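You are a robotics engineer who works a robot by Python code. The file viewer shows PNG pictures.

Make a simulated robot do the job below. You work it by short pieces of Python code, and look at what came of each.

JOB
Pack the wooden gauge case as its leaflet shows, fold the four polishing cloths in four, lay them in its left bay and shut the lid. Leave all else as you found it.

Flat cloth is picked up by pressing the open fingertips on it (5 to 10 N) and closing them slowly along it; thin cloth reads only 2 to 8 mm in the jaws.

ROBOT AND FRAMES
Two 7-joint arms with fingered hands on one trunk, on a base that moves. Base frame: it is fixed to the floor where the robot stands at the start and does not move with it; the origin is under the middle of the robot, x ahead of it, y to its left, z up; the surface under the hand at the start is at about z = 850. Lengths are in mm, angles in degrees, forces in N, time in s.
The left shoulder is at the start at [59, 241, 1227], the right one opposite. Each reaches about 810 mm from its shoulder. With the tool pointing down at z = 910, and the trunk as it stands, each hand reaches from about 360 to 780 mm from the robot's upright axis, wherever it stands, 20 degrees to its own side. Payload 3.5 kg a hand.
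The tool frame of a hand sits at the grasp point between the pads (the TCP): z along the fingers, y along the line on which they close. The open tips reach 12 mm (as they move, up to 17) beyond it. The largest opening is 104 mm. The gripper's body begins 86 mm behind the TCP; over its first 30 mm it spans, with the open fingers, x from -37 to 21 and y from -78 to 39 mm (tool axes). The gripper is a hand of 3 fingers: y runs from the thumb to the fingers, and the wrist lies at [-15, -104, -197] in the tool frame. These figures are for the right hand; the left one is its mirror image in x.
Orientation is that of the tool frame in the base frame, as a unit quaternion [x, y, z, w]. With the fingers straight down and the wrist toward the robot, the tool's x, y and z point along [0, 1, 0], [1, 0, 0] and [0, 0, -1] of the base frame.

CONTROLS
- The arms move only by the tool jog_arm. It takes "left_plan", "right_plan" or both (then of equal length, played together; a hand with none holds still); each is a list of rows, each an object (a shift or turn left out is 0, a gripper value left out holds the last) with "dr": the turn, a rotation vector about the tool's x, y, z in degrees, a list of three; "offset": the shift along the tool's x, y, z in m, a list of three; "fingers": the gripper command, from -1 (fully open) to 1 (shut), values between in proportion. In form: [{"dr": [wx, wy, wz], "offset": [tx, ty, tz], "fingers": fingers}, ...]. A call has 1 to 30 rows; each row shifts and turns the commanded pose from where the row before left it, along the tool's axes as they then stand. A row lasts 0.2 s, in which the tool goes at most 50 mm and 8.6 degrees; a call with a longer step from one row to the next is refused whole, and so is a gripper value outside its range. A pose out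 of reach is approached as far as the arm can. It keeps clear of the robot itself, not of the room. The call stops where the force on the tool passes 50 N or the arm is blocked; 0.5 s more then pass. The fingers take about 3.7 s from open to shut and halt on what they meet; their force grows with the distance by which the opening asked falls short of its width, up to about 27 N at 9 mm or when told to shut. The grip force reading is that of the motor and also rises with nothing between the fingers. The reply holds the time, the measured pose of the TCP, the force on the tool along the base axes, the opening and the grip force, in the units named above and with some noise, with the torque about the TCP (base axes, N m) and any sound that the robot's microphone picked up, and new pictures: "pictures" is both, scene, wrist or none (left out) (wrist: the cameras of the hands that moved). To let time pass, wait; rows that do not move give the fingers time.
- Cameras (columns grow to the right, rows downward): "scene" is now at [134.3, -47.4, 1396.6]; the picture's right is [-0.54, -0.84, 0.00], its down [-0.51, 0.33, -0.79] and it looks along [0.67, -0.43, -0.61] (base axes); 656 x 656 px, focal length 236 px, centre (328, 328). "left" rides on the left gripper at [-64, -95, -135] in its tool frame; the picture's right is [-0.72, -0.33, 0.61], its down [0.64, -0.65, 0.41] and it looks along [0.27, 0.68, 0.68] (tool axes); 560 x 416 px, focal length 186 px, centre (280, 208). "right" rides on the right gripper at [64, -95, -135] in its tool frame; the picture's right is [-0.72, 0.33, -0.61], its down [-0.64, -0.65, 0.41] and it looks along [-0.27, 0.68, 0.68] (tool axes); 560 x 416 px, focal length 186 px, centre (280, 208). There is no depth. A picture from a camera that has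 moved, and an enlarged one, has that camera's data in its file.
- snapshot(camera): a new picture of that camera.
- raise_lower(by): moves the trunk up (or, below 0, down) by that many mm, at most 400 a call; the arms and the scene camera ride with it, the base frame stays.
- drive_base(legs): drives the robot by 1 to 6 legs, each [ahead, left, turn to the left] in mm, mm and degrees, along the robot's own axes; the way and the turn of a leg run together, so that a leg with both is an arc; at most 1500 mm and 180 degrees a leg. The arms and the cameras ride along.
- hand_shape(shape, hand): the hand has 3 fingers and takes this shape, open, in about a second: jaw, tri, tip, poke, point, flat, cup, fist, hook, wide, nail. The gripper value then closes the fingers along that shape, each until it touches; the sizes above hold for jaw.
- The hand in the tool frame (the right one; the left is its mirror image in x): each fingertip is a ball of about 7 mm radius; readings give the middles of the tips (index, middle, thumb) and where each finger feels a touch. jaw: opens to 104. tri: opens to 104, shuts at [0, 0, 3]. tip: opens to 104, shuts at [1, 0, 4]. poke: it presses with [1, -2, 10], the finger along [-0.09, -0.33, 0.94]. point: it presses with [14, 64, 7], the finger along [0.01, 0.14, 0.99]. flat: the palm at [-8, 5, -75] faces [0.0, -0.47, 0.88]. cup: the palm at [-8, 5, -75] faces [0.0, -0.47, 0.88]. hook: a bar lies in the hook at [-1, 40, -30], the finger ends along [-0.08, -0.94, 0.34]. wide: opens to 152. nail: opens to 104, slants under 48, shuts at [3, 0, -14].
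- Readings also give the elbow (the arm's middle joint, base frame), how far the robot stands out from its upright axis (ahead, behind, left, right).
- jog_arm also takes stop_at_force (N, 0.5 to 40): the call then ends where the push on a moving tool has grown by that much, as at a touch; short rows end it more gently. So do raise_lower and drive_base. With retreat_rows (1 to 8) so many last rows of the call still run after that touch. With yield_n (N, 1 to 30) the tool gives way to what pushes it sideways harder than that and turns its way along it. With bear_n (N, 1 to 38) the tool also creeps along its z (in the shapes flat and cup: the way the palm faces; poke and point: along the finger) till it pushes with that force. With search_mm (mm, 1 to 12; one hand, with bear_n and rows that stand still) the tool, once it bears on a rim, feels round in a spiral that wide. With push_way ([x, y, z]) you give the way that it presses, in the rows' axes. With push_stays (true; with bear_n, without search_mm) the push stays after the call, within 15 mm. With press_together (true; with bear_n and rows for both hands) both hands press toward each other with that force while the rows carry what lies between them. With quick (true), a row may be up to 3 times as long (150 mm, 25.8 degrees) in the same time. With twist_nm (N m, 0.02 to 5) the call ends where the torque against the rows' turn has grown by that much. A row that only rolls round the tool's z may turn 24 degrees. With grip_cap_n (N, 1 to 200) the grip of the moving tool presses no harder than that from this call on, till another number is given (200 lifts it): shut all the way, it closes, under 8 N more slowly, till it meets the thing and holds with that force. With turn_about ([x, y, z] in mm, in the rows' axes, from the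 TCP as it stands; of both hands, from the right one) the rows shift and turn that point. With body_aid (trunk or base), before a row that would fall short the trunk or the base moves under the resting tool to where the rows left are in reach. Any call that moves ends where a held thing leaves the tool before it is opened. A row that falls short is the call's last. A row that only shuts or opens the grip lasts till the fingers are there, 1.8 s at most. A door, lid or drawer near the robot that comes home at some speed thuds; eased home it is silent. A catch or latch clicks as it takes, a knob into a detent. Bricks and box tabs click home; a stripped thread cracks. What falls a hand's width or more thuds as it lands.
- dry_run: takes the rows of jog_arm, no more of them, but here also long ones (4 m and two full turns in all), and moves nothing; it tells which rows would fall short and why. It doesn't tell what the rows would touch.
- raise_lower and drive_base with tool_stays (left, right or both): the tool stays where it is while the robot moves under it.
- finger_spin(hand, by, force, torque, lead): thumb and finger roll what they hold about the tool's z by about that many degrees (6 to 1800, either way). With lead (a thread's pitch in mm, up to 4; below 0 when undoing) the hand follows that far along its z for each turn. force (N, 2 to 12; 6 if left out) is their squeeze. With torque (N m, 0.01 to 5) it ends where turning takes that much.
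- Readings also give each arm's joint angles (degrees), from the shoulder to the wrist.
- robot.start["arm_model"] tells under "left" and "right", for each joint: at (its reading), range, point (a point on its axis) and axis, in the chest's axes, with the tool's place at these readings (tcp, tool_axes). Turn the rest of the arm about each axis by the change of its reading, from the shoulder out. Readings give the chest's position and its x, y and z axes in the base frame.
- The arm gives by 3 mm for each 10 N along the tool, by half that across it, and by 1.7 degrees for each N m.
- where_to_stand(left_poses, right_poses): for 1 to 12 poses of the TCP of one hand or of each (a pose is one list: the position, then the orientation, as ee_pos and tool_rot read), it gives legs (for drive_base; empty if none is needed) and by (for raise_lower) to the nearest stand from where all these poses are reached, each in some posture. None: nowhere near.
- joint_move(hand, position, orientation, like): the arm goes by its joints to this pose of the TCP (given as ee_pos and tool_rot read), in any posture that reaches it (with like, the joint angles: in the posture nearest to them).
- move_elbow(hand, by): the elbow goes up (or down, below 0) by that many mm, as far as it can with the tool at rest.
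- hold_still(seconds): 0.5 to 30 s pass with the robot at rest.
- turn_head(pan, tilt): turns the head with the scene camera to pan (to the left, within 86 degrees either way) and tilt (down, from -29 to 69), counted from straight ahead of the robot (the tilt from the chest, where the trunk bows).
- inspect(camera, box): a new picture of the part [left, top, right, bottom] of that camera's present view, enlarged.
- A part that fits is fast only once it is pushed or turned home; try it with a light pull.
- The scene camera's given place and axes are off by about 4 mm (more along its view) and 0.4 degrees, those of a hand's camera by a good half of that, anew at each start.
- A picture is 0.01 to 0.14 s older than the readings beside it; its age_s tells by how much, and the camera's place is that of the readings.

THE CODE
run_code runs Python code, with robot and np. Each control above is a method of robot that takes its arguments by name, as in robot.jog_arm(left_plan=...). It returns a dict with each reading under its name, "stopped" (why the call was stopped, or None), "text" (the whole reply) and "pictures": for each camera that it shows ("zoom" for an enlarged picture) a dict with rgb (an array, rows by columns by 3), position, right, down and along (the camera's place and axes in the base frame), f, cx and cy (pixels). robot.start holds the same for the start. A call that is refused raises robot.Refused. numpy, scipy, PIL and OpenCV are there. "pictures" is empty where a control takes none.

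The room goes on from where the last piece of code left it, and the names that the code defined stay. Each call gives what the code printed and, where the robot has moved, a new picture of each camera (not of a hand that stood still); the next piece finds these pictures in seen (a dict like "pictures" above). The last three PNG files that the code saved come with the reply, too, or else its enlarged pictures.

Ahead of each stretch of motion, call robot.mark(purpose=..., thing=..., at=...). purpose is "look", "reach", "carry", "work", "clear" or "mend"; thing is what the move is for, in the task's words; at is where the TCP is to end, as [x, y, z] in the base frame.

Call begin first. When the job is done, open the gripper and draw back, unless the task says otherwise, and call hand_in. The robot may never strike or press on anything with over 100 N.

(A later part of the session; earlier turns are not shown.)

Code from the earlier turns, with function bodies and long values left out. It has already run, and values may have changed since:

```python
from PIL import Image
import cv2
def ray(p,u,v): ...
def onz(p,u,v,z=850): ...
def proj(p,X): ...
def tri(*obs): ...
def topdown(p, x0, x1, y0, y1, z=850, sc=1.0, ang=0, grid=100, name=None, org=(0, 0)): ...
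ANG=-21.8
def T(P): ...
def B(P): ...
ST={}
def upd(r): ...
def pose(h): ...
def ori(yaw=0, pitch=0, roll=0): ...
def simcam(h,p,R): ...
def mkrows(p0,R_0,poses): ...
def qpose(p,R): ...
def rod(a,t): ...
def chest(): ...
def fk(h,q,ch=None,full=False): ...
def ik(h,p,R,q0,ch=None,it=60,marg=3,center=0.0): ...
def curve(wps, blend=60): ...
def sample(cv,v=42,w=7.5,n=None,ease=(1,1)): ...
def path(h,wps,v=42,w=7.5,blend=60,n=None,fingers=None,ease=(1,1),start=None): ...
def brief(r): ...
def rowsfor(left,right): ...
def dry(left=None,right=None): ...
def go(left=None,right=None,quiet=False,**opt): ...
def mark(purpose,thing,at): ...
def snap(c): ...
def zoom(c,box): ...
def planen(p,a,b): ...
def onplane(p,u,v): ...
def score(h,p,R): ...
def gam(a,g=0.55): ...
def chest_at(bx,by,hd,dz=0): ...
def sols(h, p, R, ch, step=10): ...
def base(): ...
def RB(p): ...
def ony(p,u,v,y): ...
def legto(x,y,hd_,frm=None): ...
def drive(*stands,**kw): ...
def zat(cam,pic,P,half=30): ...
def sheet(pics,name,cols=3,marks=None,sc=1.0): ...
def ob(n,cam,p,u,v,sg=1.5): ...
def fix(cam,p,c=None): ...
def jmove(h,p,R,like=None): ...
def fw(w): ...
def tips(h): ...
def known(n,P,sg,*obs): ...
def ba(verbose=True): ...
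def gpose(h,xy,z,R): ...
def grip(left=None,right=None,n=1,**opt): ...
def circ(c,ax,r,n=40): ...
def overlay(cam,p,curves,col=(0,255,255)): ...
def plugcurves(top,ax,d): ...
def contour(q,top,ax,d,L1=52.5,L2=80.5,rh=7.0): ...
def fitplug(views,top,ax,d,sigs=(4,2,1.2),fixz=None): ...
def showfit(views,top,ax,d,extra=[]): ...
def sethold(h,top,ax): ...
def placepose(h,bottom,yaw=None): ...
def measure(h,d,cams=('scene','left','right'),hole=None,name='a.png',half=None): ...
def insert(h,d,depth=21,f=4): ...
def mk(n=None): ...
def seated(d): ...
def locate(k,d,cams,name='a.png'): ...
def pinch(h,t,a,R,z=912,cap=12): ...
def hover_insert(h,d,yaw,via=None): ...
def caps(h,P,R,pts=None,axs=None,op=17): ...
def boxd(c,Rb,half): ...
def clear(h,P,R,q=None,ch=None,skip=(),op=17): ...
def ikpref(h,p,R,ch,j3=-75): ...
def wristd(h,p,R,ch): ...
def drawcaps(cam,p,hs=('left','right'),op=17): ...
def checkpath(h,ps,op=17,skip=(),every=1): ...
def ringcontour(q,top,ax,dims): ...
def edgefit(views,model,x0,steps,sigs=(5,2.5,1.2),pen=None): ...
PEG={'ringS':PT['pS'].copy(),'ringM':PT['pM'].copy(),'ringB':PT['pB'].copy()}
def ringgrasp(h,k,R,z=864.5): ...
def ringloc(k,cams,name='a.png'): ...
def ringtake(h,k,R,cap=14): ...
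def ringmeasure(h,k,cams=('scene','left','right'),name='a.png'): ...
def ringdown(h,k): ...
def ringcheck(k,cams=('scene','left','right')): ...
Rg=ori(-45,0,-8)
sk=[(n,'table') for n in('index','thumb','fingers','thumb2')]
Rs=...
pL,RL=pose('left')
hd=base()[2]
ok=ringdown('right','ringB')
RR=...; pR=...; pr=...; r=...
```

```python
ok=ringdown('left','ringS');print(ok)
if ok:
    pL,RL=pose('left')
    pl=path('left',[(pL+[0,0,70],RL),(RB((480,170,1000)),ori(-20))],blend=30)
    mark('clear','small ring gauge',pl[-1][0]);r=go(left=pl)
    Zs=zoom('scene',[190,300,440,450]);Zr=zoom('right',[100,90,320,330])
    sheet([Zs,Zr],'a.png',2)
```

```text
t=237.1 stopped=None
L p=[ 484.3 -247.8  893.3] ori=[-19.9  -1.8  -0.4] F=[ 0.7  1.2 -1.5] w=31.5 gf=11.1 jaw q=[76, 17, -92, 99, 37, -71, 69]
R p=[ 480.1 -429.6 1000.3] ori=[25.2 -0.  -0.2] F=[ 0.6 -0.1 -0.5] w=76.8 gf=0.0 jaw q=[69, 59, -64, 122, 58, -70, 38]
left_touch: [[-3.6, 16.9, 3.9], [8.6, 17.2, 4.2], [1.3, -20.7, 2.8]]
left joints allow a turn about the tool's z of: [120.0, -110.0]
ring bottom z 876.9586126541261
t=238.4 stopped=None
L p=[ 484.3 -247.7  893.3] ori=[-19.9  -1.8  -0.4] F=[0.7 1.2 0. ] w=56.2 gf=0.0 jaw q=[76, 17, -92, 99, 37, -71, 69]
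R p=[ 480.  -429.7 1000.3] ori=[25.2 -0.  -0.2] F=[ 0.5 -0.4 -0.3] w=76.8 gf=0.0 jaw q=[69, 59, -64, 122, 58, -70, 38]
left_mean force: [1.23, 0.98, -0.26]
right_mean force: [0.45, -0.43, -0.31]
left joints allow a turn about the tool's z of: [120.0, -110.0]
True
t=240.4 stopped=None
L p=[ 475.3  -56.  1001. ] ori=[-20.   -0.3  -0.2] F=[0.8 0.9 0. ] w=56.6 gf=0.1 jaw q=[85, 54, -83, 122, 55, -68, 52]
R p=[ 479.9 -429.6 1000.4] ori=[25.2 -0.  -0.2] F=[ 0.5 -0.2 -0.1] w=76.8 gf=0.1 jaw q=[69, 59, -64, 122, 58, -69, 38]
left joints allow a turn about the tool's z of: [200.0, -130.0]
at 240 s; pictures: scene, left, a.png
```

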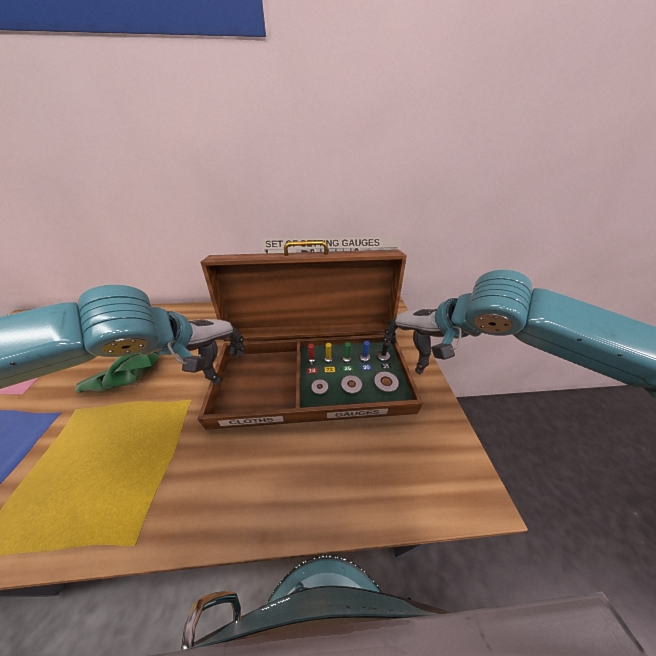

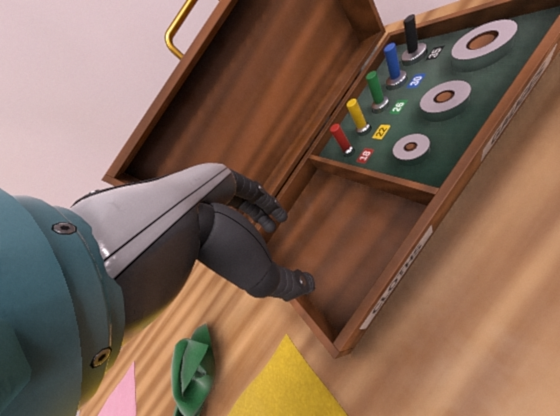

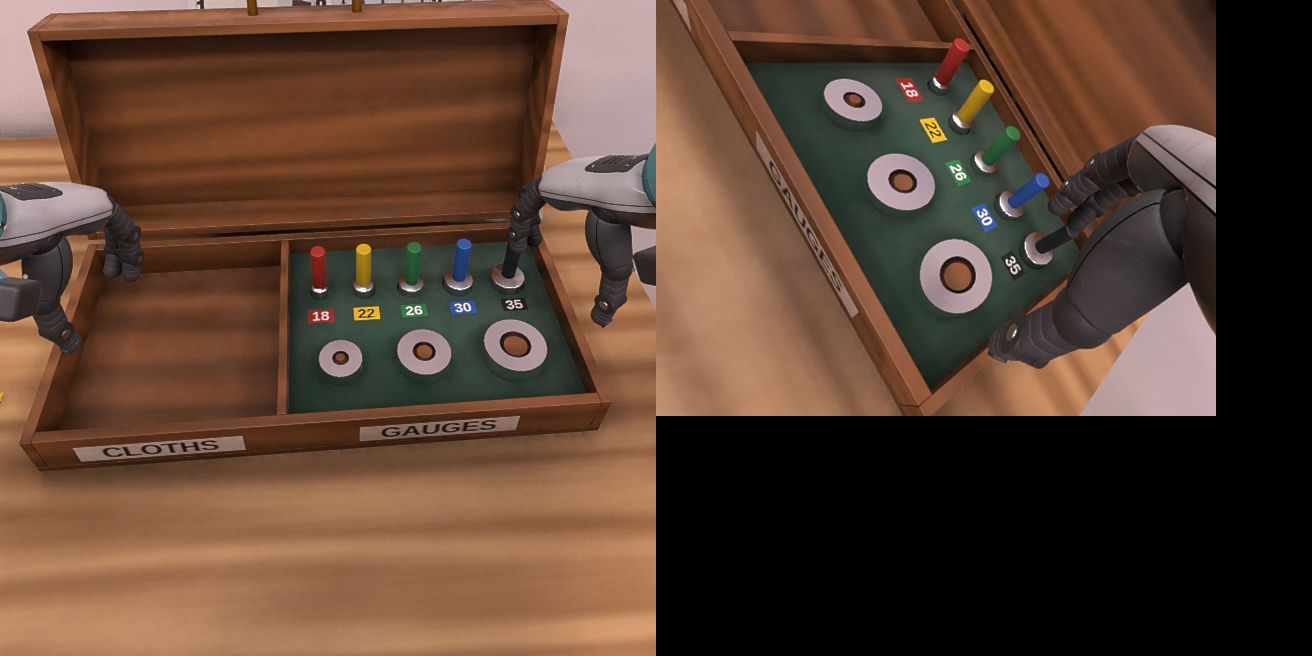

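```python
mark('reach','yellow polishing cloth',(470,213,860))
r=drive((-180,208,0))
def topview(cam,p,x0,x1,y0,y1,z=851,sc=2,grid=50,pts=None):
    im=topdown(fix(cam,p),x0,x1,y0,y1,z=z,sc=sc,ang=ANG,grid=grid)
    if pts is not None:
        for P in pts: cv2.drawMarker(im,(int((y1-P[1])*sc),int((x1-P[0])*sc)),(255,0,0),cv2.MARKER_CROSS,10,1)
    return im
def zarea(cam,x0,x1,y0,y1,z=851):
    p=fix(cam,snap(cam));uv=proj(p,B([(x,y,z) for x in(x0,x1) for y in(y0,y1)]));W,H=(656,656) if cam=='scene' else(560,416)
    lo=np.clip(uv.min(0),0,[W-20,H-20]);hi=np.clip(uv.max(0),lo+20,[W,H]);return zoom(cam,[*lo,*hi])
def cmask(im,col):
    hsv=cv2.cvtColor(im,cv2.COLOR_RGB2HSV).astype(int);h_,s_,v_=hsv[...,0],hsv[...,1],hsv[...,2]
    m={'yellow':(h_>=18)&(h_<=32)&(s_>165),'blue':(h_>=105)&(h_<=125)&(s_>80),'pink':((h_>=160)|(h_<=0))&(s_>60)&(v_>90),'green':(h_>=50)&(h_<=82)&(s_>50)}[col].astype(np.uint8)
    m=cv2.morphologyEx(m,cv2.MORPH_OPEN,np.ones((3,3),np.uint8));n,lab,st,_=cv2.connectedComponentsWithStats(m)
    return (lab==1+np.argmax(st[1:,4])).astype(np.uint8) if n>1 else m
def cmap(col,x0,x1,y0,y1,cam='scene',z=851,name='a.png',sc=2,pic=None):
    p=pic or zarea(cam,x0,x1,y0,y1,z);m=cmask(topview(cam,p,x0,x1,y0,y1,z,sc,0),col)
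    rr,cc=np.nonzero(m);P=np.c_[x1-(rr+.5)/sc,y1-(cc+.5)/sc]
    C={n:P[np.argmax(P@d)] for n,d in dict(FL=(1,1),FR=(1,-1),NL=(-1,1),NR=(-1,-1)).items()}
    print(col,'area',round(m.sum()/sc/sc),{k:np.round(v).tolist() for k,v in C.items()})
    Image.fromarray(topview(cam,p,x0,x1,y0,y1,z,sc,50,list(C.values()))).save(name);return C,P,p
C,P,p=cmap('yellow',170,560,20,410)
```

```text
t=243.6 stopped=None
L p=[ 301.2  393.8 1000.9] ori=[-20.4   0.    0.1] F=[0.8 0.6 0.1] w=56.6 gf=0.0 jaw q=[85, 54, -83, 123, 55, -68, 53]
R p=[ 302.2   20.2 1000.6] ori=[24.8 -0.  -0.2] F=[ 0.5 -0.5  0. ] w=76.8 gf=0.1 jaw q=[69, 59, -64, 122, 58, -70, 38]
base [-171.9  220.     0.4]
yellow area 71985 {'FL': [488.0, 347.0], 'FR': [496.0, 81.0], 'NL': [217.0, 345.0], 'NR': [225.0, 75.0]}
at 244 s; pictures: scene, right, left, a.png
```

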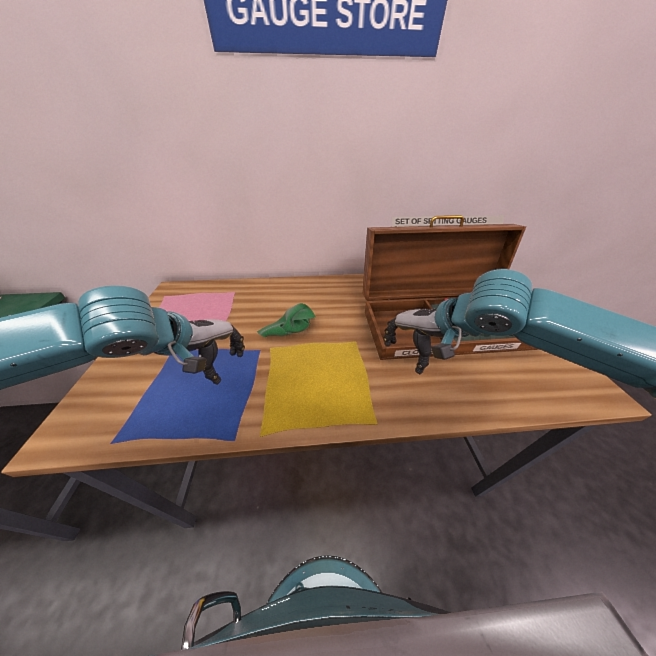

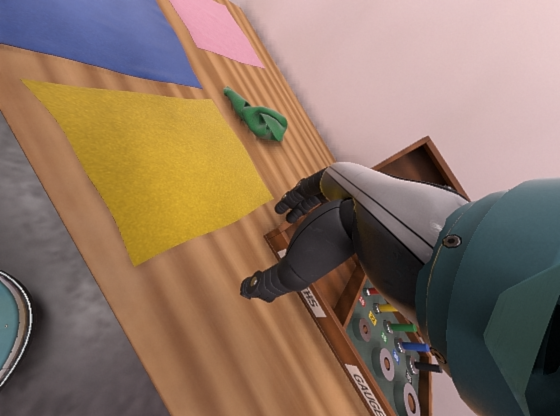

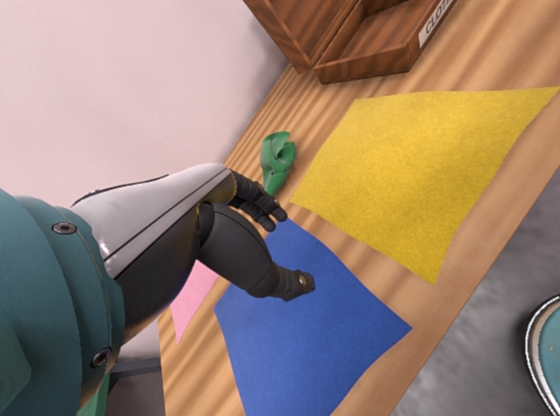

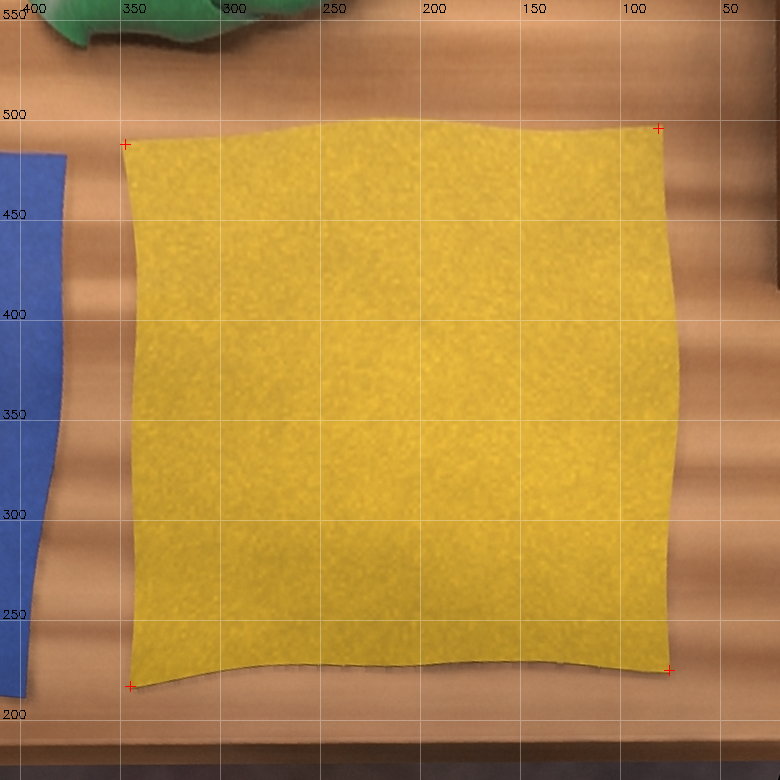

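```python
def both(wl,wr,**kw):
    fl=kw.pop('fl',None);fr=kw.pop('fr',None);n=kw.pop('n',0)
    N=max(len(path('left',wl,**kw)),len(path('right',wr,**kw)),n)
    return path('left',wl,n=N,fingers=fl,**kw),path('right',wr,n=N,fingers=fr,**kw)
Z3_=np.array([0,0,1.])
gl=np.array([461,330,866.]);gr=np.array([467,96,866.]);R_=ori(0)
pl,pr=both([(gl+[-10,0,60],R_),(gl,R_)],[(gr+[-10,0,60],R_),(gr,R_)],blend=40,v=36,fl=fw(36),fr=fw(36),n=9)
if dry(left=pl,right=pr):
    mark('reach','yellow polishing cloth',gr);r=go(left=pl,right=pr)
    still=[{'offset':[0,0,0]}]
    mark('work','yellow polishing cloth',gr-[0,0,5])
    r=upd(robot.jog_arm(left_plan=still*5,right_plan=still*5,bear_n=7,grip_cap_n=22));brief(r)
    print(r['left_fingertips'],r['right_fingertips'])
    sheet([zoom('left',[230,180,350,300]),zoom('right',[210,180,330,300])],'a.png',2)
```

```text
9 rows: every row is in reach
t=245.7 stopped=None
L p=[461.5 330.2 865.5] ori=[-0.2  0.1  0.1] F=[0.1 1.2 0. ] w=35.3 gf=0.0 jaw q=[75, 18, -86, 66, 40, -57, 61]
R p=[467.1  95.9 865.8] ori=[ 0.   0.2 -0.3] F=[ 0.2 -0.9  0.4] w=35.7 gf=0.1 jaw q=[67, 20, -71, 67, 33, -61, 52]
left joints allow a turn about the tool's z of: [60.0, -60.0]
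right joints allow a turn about the tool's z of: [60.0, -60.0]
t=247.2 stopped=None
L p=[461.2 329.5 862.2] ori=[-0.2  0.2  0. ] F=[0.5 0.9 6.5] w=36.5 gf=5.5 jaw q=[75, 18, -86, 66, 40, -56, 61]
R p=[467.2  96.4 863. ] ori=[ 0.2  0.2 -0.1] F=[ 0.4 -1.3  6.4] w=35.7 gf=0.1 jaw q=[67, 19, -71, 66, 33, -61, 52]
left_mean force: [0.88, 0.67, 4.44]
right_mean force: [-0.28, -1.03, 4.82]
left joints allow a turn about the tool's z of: [60.0, -50.0]
right joints allow a turn about the tool's z of: [60.0, -60.0]
[[-6.1, 22.7, 4.2], [10.7, 25.3, 2.9], [-0.2, -25.6, 2.7]] [[5.9, 25.2, 4.4], [-11.0, 24.5, 3.8], [-0.3, -26.1, 3.5]]
at 247 s; pictures: scene, right, left, a.png
```

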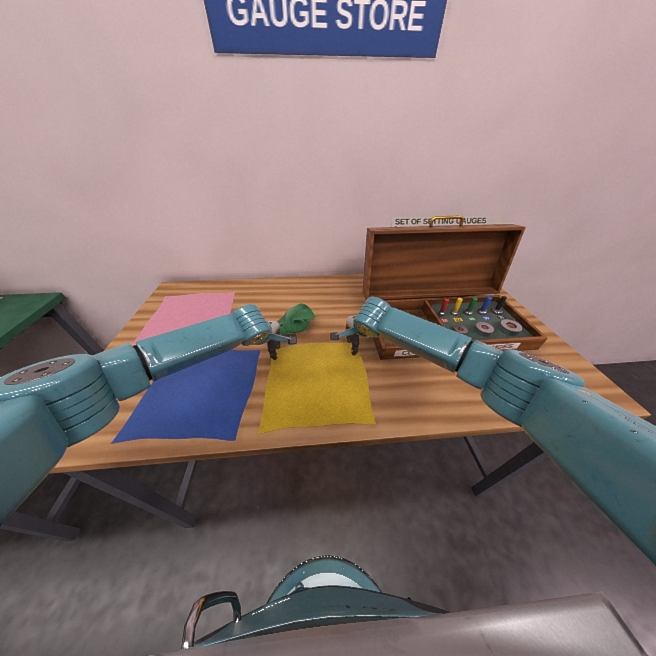

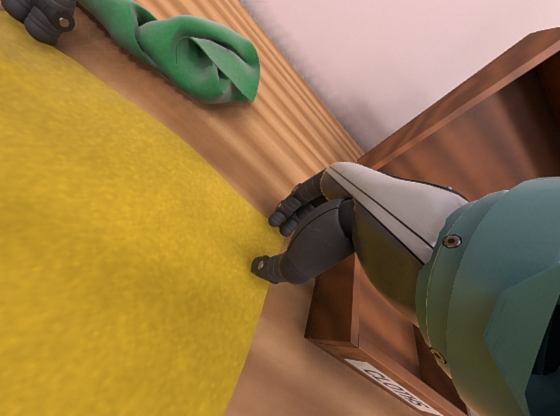

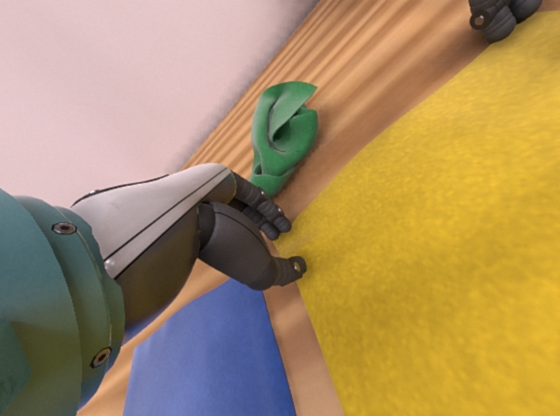

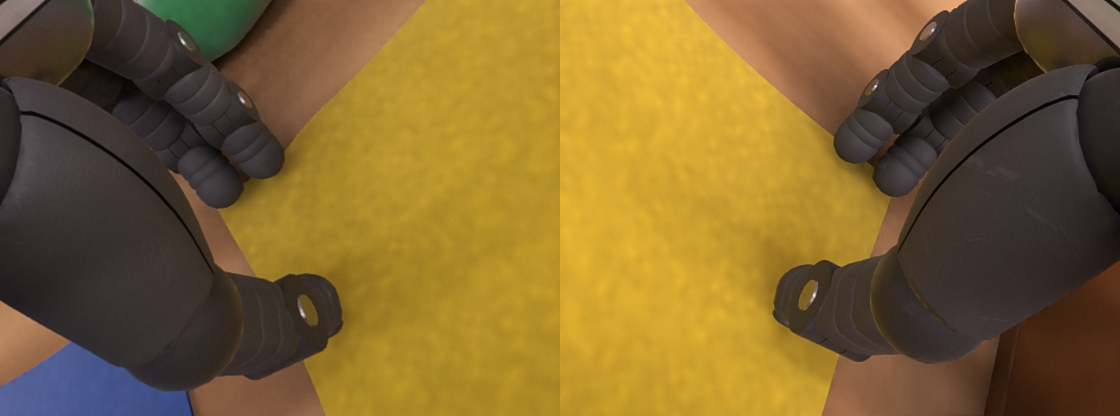

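```python
shut=[{'offset':[0,0,0],'fingers':1}]
r=upd(robot.jog_arm(left_plan=shut+still*3,right_plan=shut+still*3,bear_n=7));brief(r)
print(r['left_fingertips'],r['right_fingertips'])
sheet([zoom('left',[230,180,350,300]),zoom('right',[210,180,330,300])],'a.png',2)
C,P,p=cmap('yellow',170,560,20,410,name='b.png')
```

```text
t=250.4 stopped=None
L p=[460.9 328.6 861.9] ori=[-0.4  0.5 -0.2] F=[ 1.  -0.9  6.3] w=4.6 gf=21.4 jaw q=[74, 18, -86, 66, 39, -56, 61]
R p=[467.   96.9 861.1] ori=[0.3 0.2 0. ] F=[-0.6  0.6  6.5] w=0.0 gf=22.0 jaw q=[67, 19, -71, 66, 33, -60, 52]
left_mean force: [1.42, 0.01, 6.85]
right_mean force: [-0.21, 0.62, 5.42]
left joints allow a turn about the tool's z of: [60.0, -50.0]
right joints allow a turn about the tool's z of: [60.0, -60.0]
[[-6.2, 9.2, 4.2], [11.1, 4.6, 2.1], [-1.7, -2.6, -0.4]] [[6.0, -2.4, 1.6], [-10.7, 0.7, 1.8], [-2.7, -4.2, 0.5]]
yellow area 61366 {'FL': [465.0, 340.0], 'FR': [464.0, 83.0], 'NL': [243.0, 352.0], 'NR': [241.0, 83.0]}
at 250 s; pictures: scene, right, left, a.png, b.png
```

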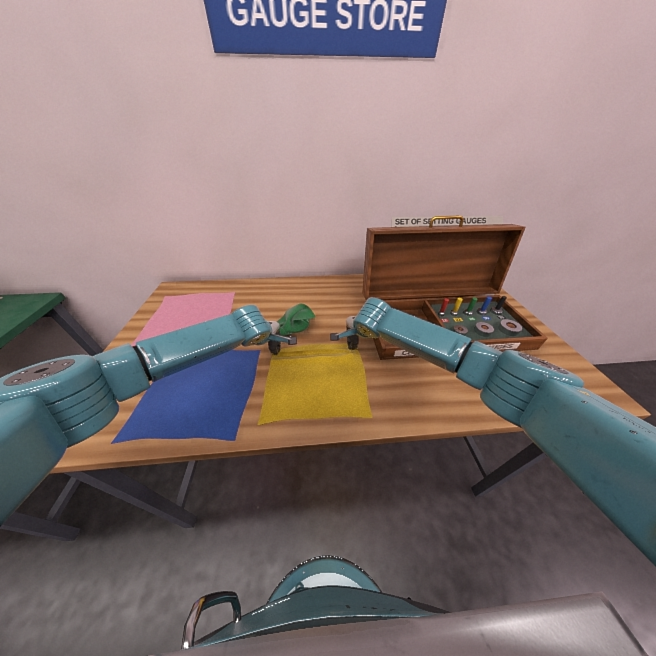

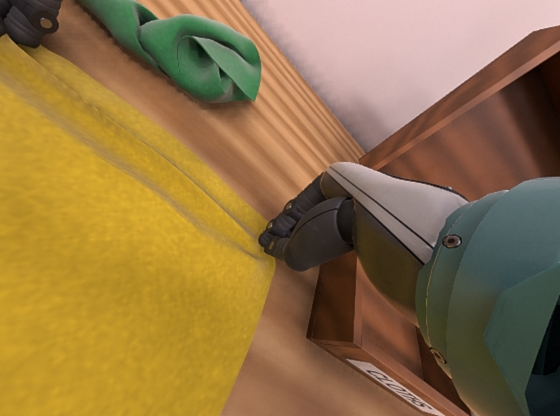

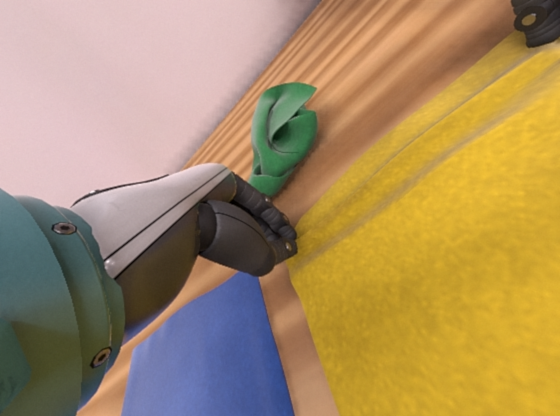

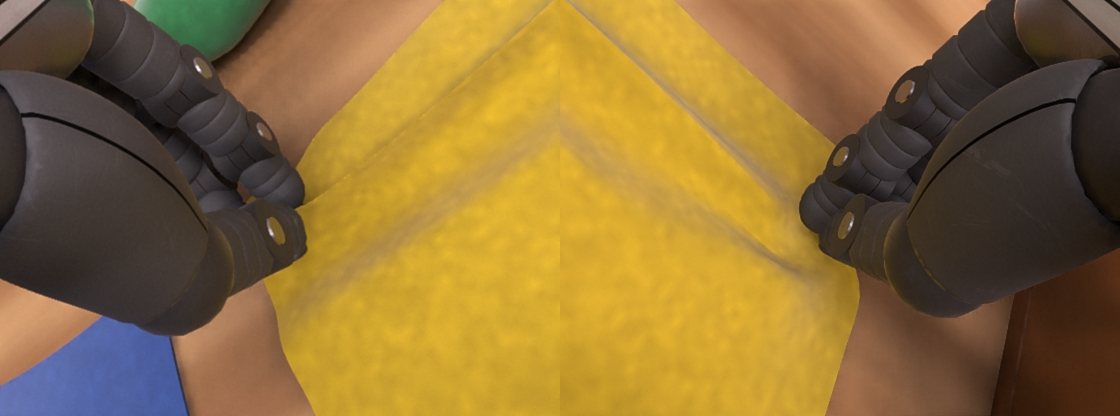

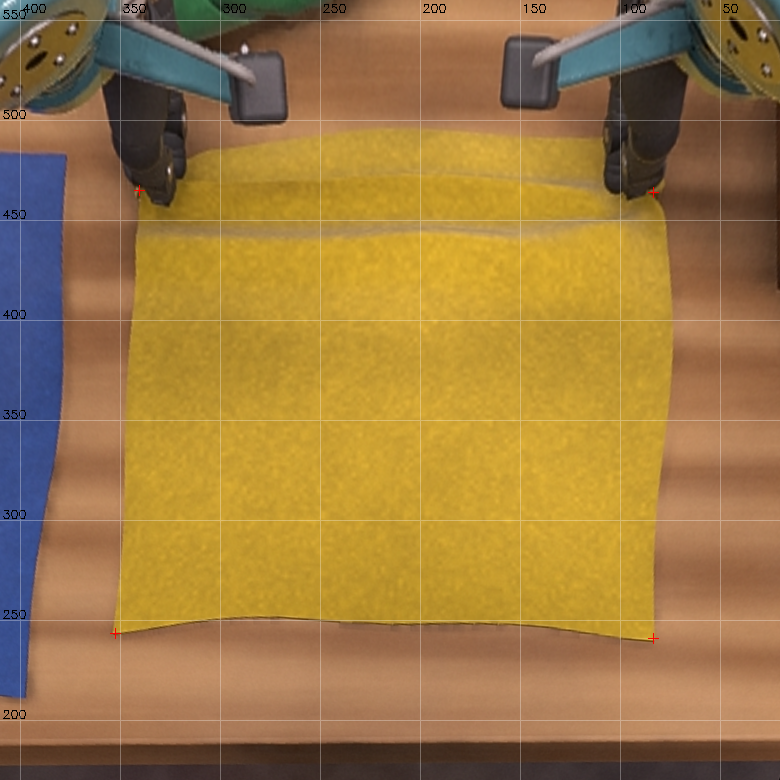

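```python
pL,RL=pose('left');pR,RR=pose('right')
d=np.array([-40,0,62.])
pl,pr=both([(pL+[-5,0,25],R_),(pL+d,ori(0,8))],[(pR+[-5,0,25],R_),(pR+d,ori(0,8))],blend=20,v=16)
mark('work','yellow polishing cloth',(280,96,875));r=go(left=pl,right=pr)
def views3(P,name='a.png',hs=70,hh=110):
    sheet([zat('scene',fix('scene',snap('scene')),P,hs),zoom('left',[200,90,560,380]),zoom('right',[0,90,360,380])],name,3)
views3((400,213,880))
```

```text
t=252.3 stopped=None
L p=[421.4 329.9 919.8] ori=[0.2 7.2 0.2] F=[ 0.6  0.8 -0.3] w=2.7 gf=21.8 jaw q=[76, 28, -85, 91, 30, -69, 73]
R p=[427.1  95.7 918.3] ori=[-0.2  7.7 -0.1] F=[ 0.4 -0.3 -0.1] w=0.0 gf=14.2 jaw q=[65, 29, -70, 92, 24, -72, 63]
left joints allow a turn about the tool's z of: [50.0, -100.0]
right joints allow a turn about the tool's z of: [100.0, -110.0]
at 252 s; pictures: scene, right, left, a.png
```

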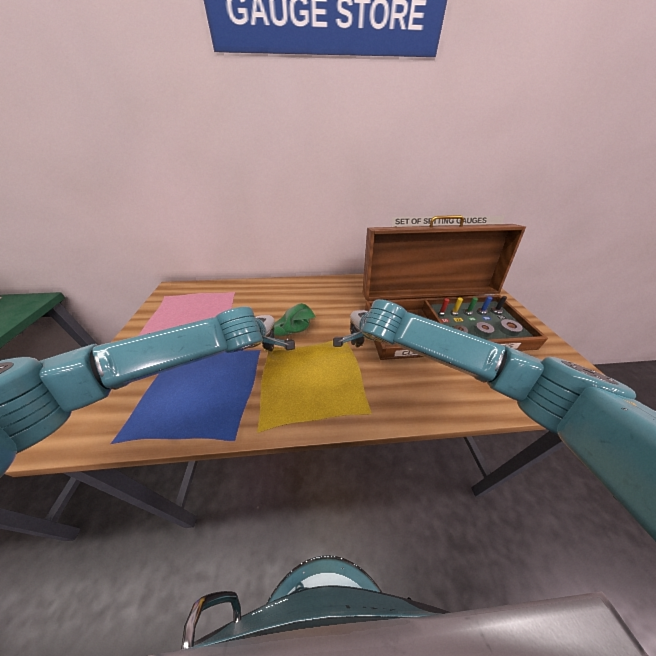

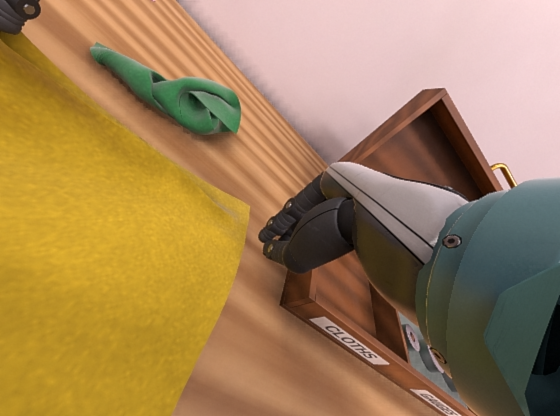

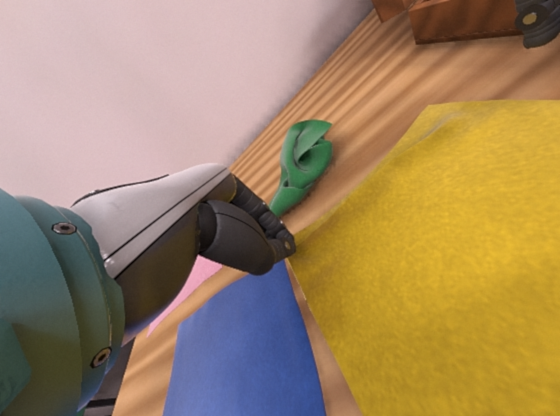

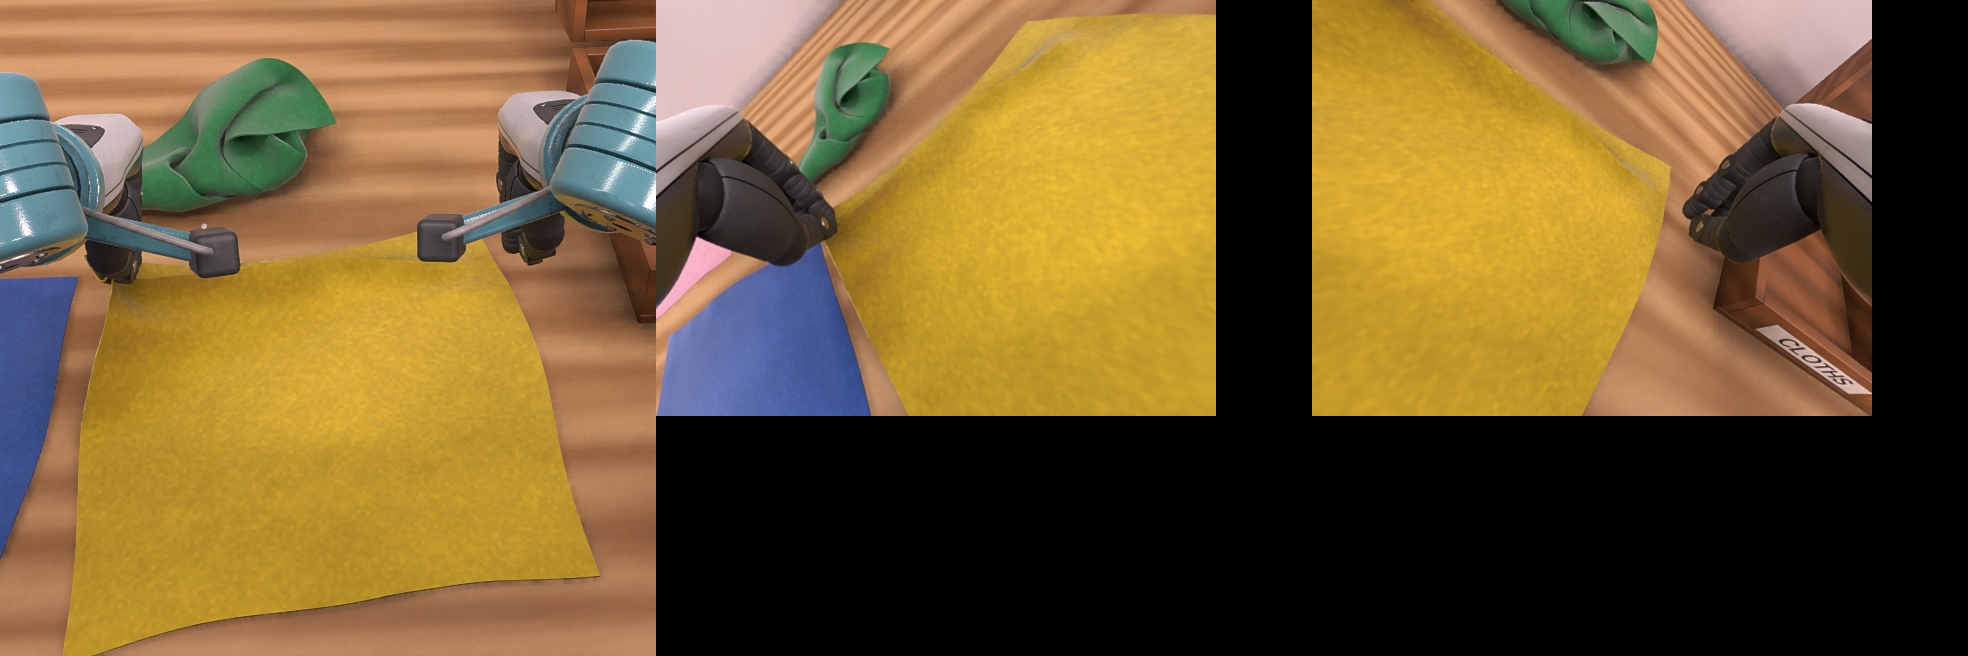

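```python
C,P,p=cmap('yellow',170,560,20,410,name='b.png')
A=zoom('right',[170,150,330,270]);Bq=zoom('left',[250,200,340,290])
print(T(onz(fix('right',snap('right')),249,206,852)),ST['left_fingertips'],ST['right_fingertips'])
sheet([A,Bq],'a.png',2)
```

```text
yellow area 64305 {'FL': [475.0, 353.0], 'FR': [494.0, 110.0], 'NL': [226.0, 351.0], 'NR': [251.0, 83.0]}
[514.9 118.1 852. ] [[-2.3, 5.4, 3.3], [10.8, 3.8, 2.3], [0.0, -2.4, -0.2]] [[8.3, 3.5, 4.2], [-11.6, 3.2, 3.9], [-1.7, -7.2, 1.6]]
at 252 s; pictures: b.png, a.png
```

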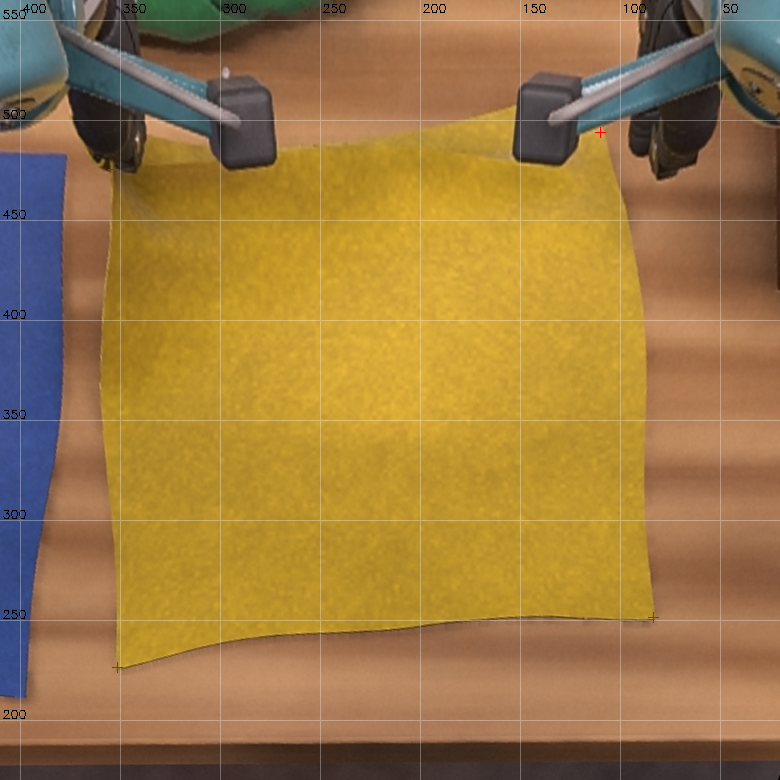

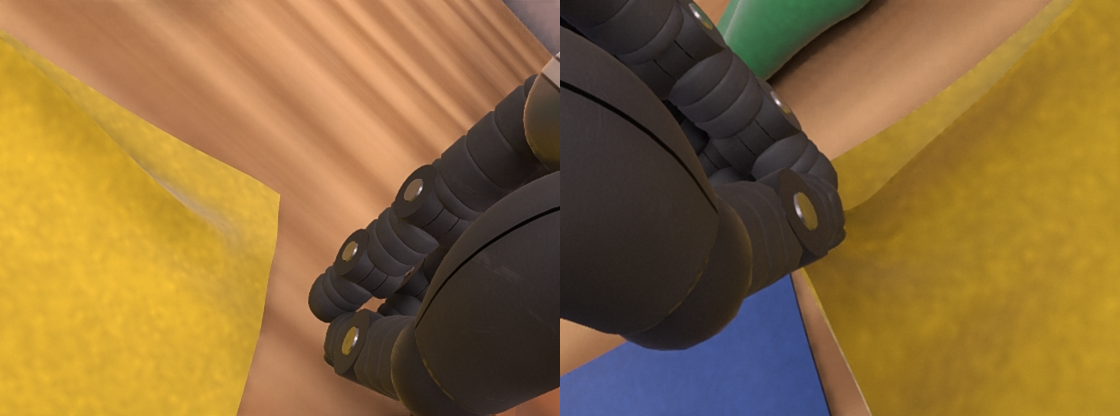

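```python
def press_pinch(hs,bear=9,cap=22,n0=5):
    rows=still*n0+shut+still*2
    r=upd(robot.jog_arm(**{h+'_plan':rows for h in hs},bear_n=bear,grip_cap_n=cap));brief(r)
    for h in hs:print(h,r[h+'_fingertips'])
    return r
Rq=ori(15,-2);g=np.array([469,126,868.])
mark('mend','yellow polishing cloth',g)
r=go(right=path('right',[(g+[0,0,38],Rq),(g,Rq)],blend=25,v=20,fingers=fw(50),n=9))
A0=zoom('right',[190,170,330,300])
r=press_pinch(['right'])
A=zoom('right',[190,170,330,300]);Bq=zoom('left',[370,20,560,160])
sheet([A0,A,Bq],'a.png',3)
```

```text
t=254.5 stopped=None
L p=[421.8 329.7 920. ] ori=[0.2 7.7 0.2] F=[ 0.3  0.9 -0.7] w=2.3 gf=21.9 jaw q=[76, 28, -85, 92, 29, -69, 74]
R p=[469.4 126.4 868.9] ori=[15.1 -2.   0.1] F=[ 0.2 -0.3  0.5] w=50.2 gf=0.0 jaw q=[70, 17, -72, 61, 45, -55, 33]
right joints allow a turn about the tool's z of: [60.0, -40.0]
t=259.1 stopped=None
L p=[421.4 329.8 920.2] ori=[0.2 7.7 0.2] F=[ 0.5  0.5 -0.4] w=2.3 gf=22.3 jaw q=[76, 28, -85, 92, 29, -69, 74]
R p=[469.8 127.3 862.9] ori=[15.1 -1.6  0.2] F=[ 0.1 -0.1  8.8] w=0.0 gf=22.2 jaw q=[69, 16, -72, 60, 45, -54, 32]
left_mean force: [0.74, 0.74, -0.62]
right_mean force: [1.04, -0.65, 7.72]
right joints allow a turn about the tool's z of: [60.0, -40.0]
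right [[6.6, 3.4, 3.8], [-10.7, 4.4, 4.1], [-2.5, -5.5, 2.9]]
at 259 s; pictures: scene, right, a.png
```

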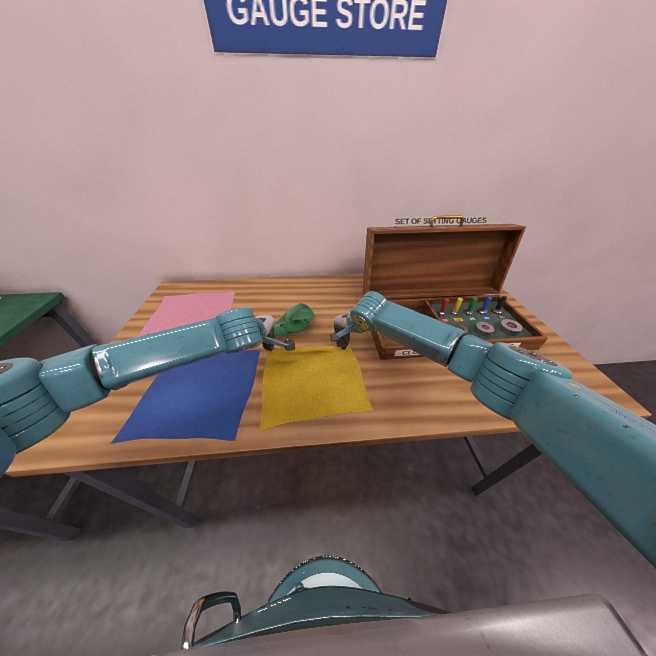

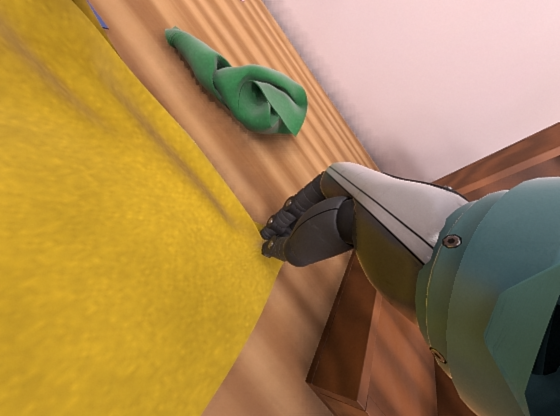

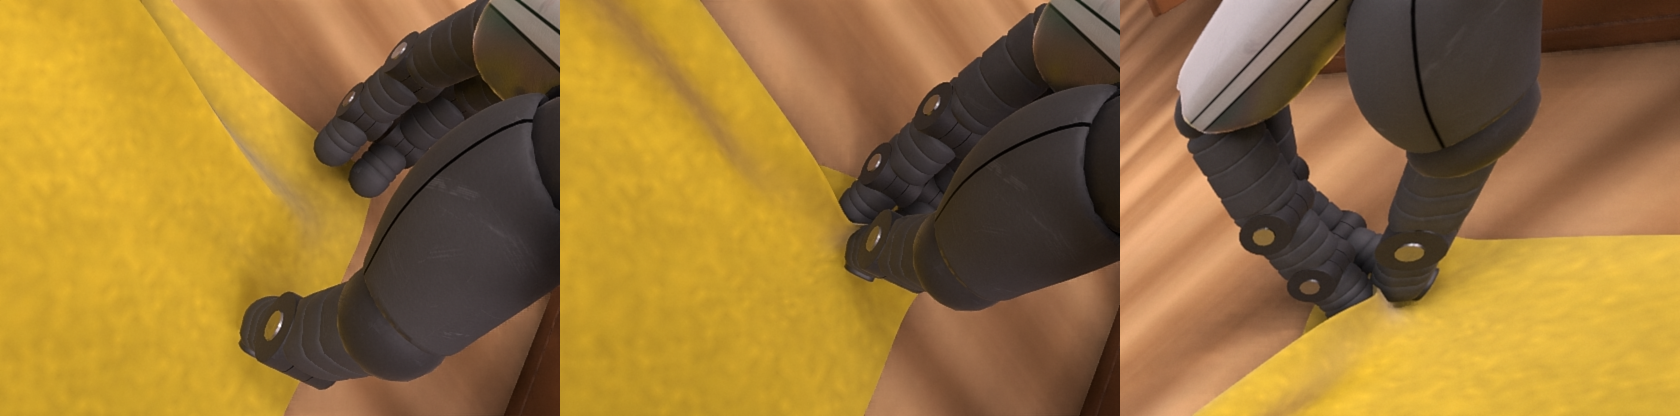

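```python
pR,RR=pose('right')
r=go(right=path('right',[(pR+[0,-2,25],RR),((450,108,920),ori(8,4))],blend=15,v=14));print(r['right_fingertips'])
views3((400,213,880))
```

```text
t=261.3 stopped=None
L p=[421.6 328.6 920.2] ori=[0.1 7.8 0. ] F=[ 0.4 -1.8 -0.3] w=2.3 gf=21.5 jaw q=[76, 28, -85, 92, 29, -69, 74]
R p=[448.3 108.3 915. ] ori=[ 7.9  4.  -0.2] F=[ 0.5  3.3 -0.5] w=0.0 gf=21.6 jaw q=[68, 26, -70, 82, 34, -64, 50]
right joints allow a turn about the tool's z of: [90.0, -80.0]
[[6.6, 3.4, 3.8], [-10.6, 4.7, 4.1], [-2.5, -5.5, 2.9]]
at 261 s; pictures: scene, right, a.png
```

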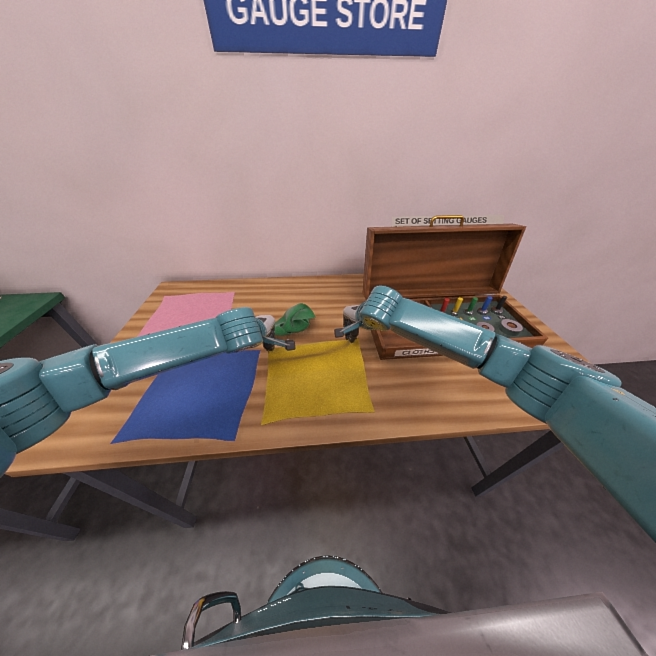

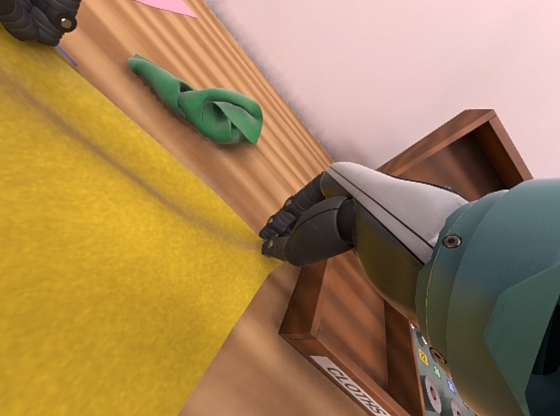

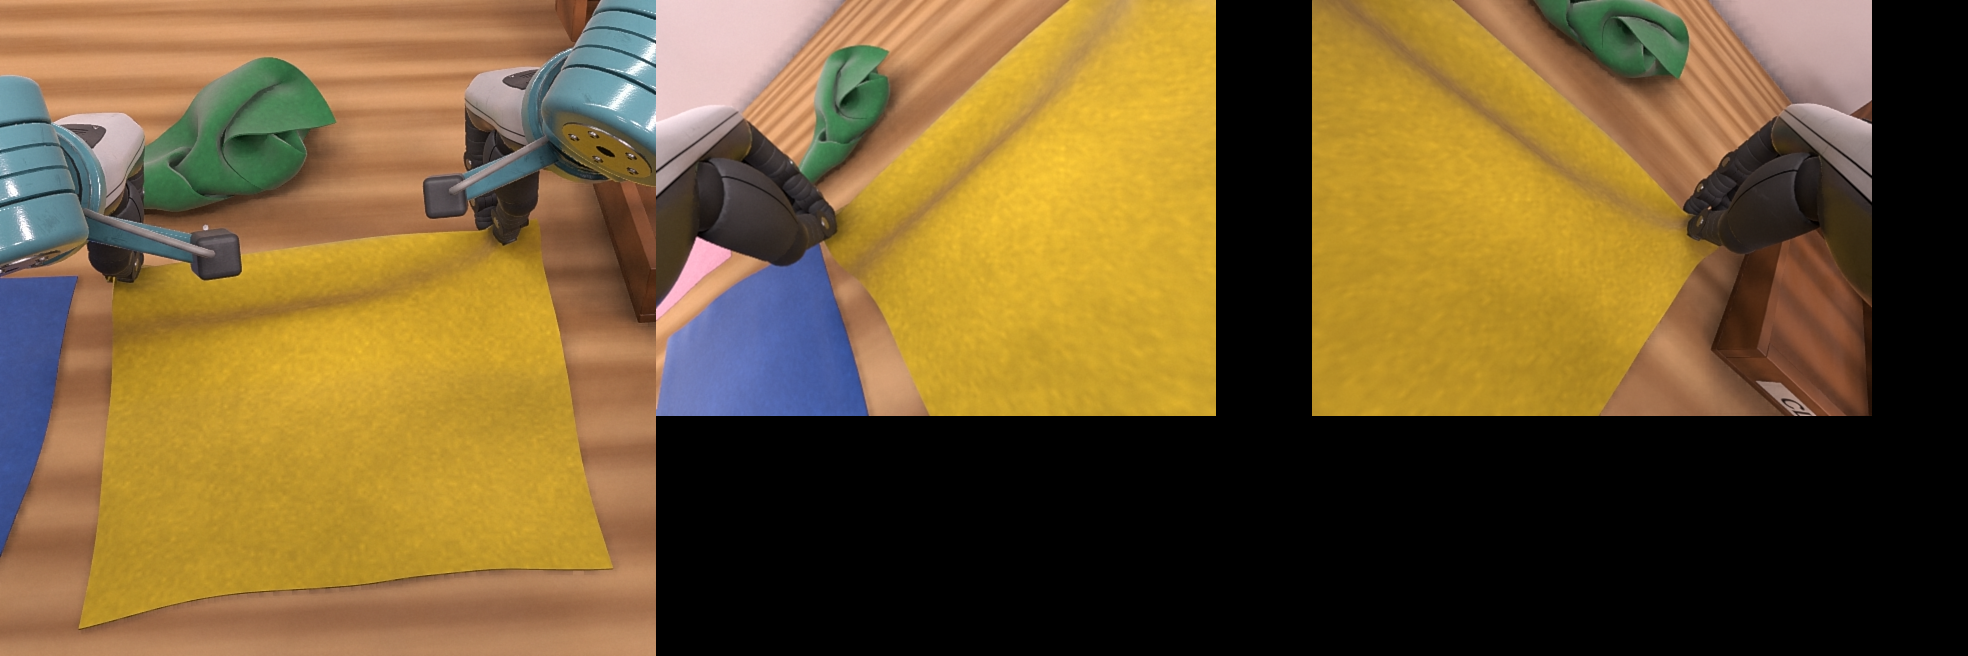

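```python
pl,pr=both([((430,322,985),ori(0,10))],[((428,104,980),ori(0,10))],v=16)
mark('work','yellow polishing cloth',(300,100,880));r=go(left=pl,right=pr)
views3((380,213,900),hs=75)
C,P,p=cmap('yellow',170,560,20,410,name='b.png')
```

```text
t=263.0 stopped=None
L p=[430.4 323.  985.2] ori=[ 0.   9.8 -0. ] F=[-0.3 -0.1 -0.5] w=2.3 gf=22.5 jaw q=[81, 28, -81, 94, 33, -74, 71]
R p=[429.  103.3 980. ] ori=[-0.1  9.8 -0.1] F=[ 0.8  1.1 -0.4] w=0.0 gf=21.9 jaw q=[70, 29, -68, 97, 27, -78, 62]
left joints allow a turn about the tool's z of: [120.0, -100.0]
right joints allow a turn about the tool's z of: [110.0, -120.0]
yellow area 79244 {'FL': [560.0, 367.0], 'FR': [560.0, 40.0], 'NL': [277.0, 347.0], 'NR': [285.0, 79.0]}
at 263 s; pictures: scene, right, left, a.png, b.png
```

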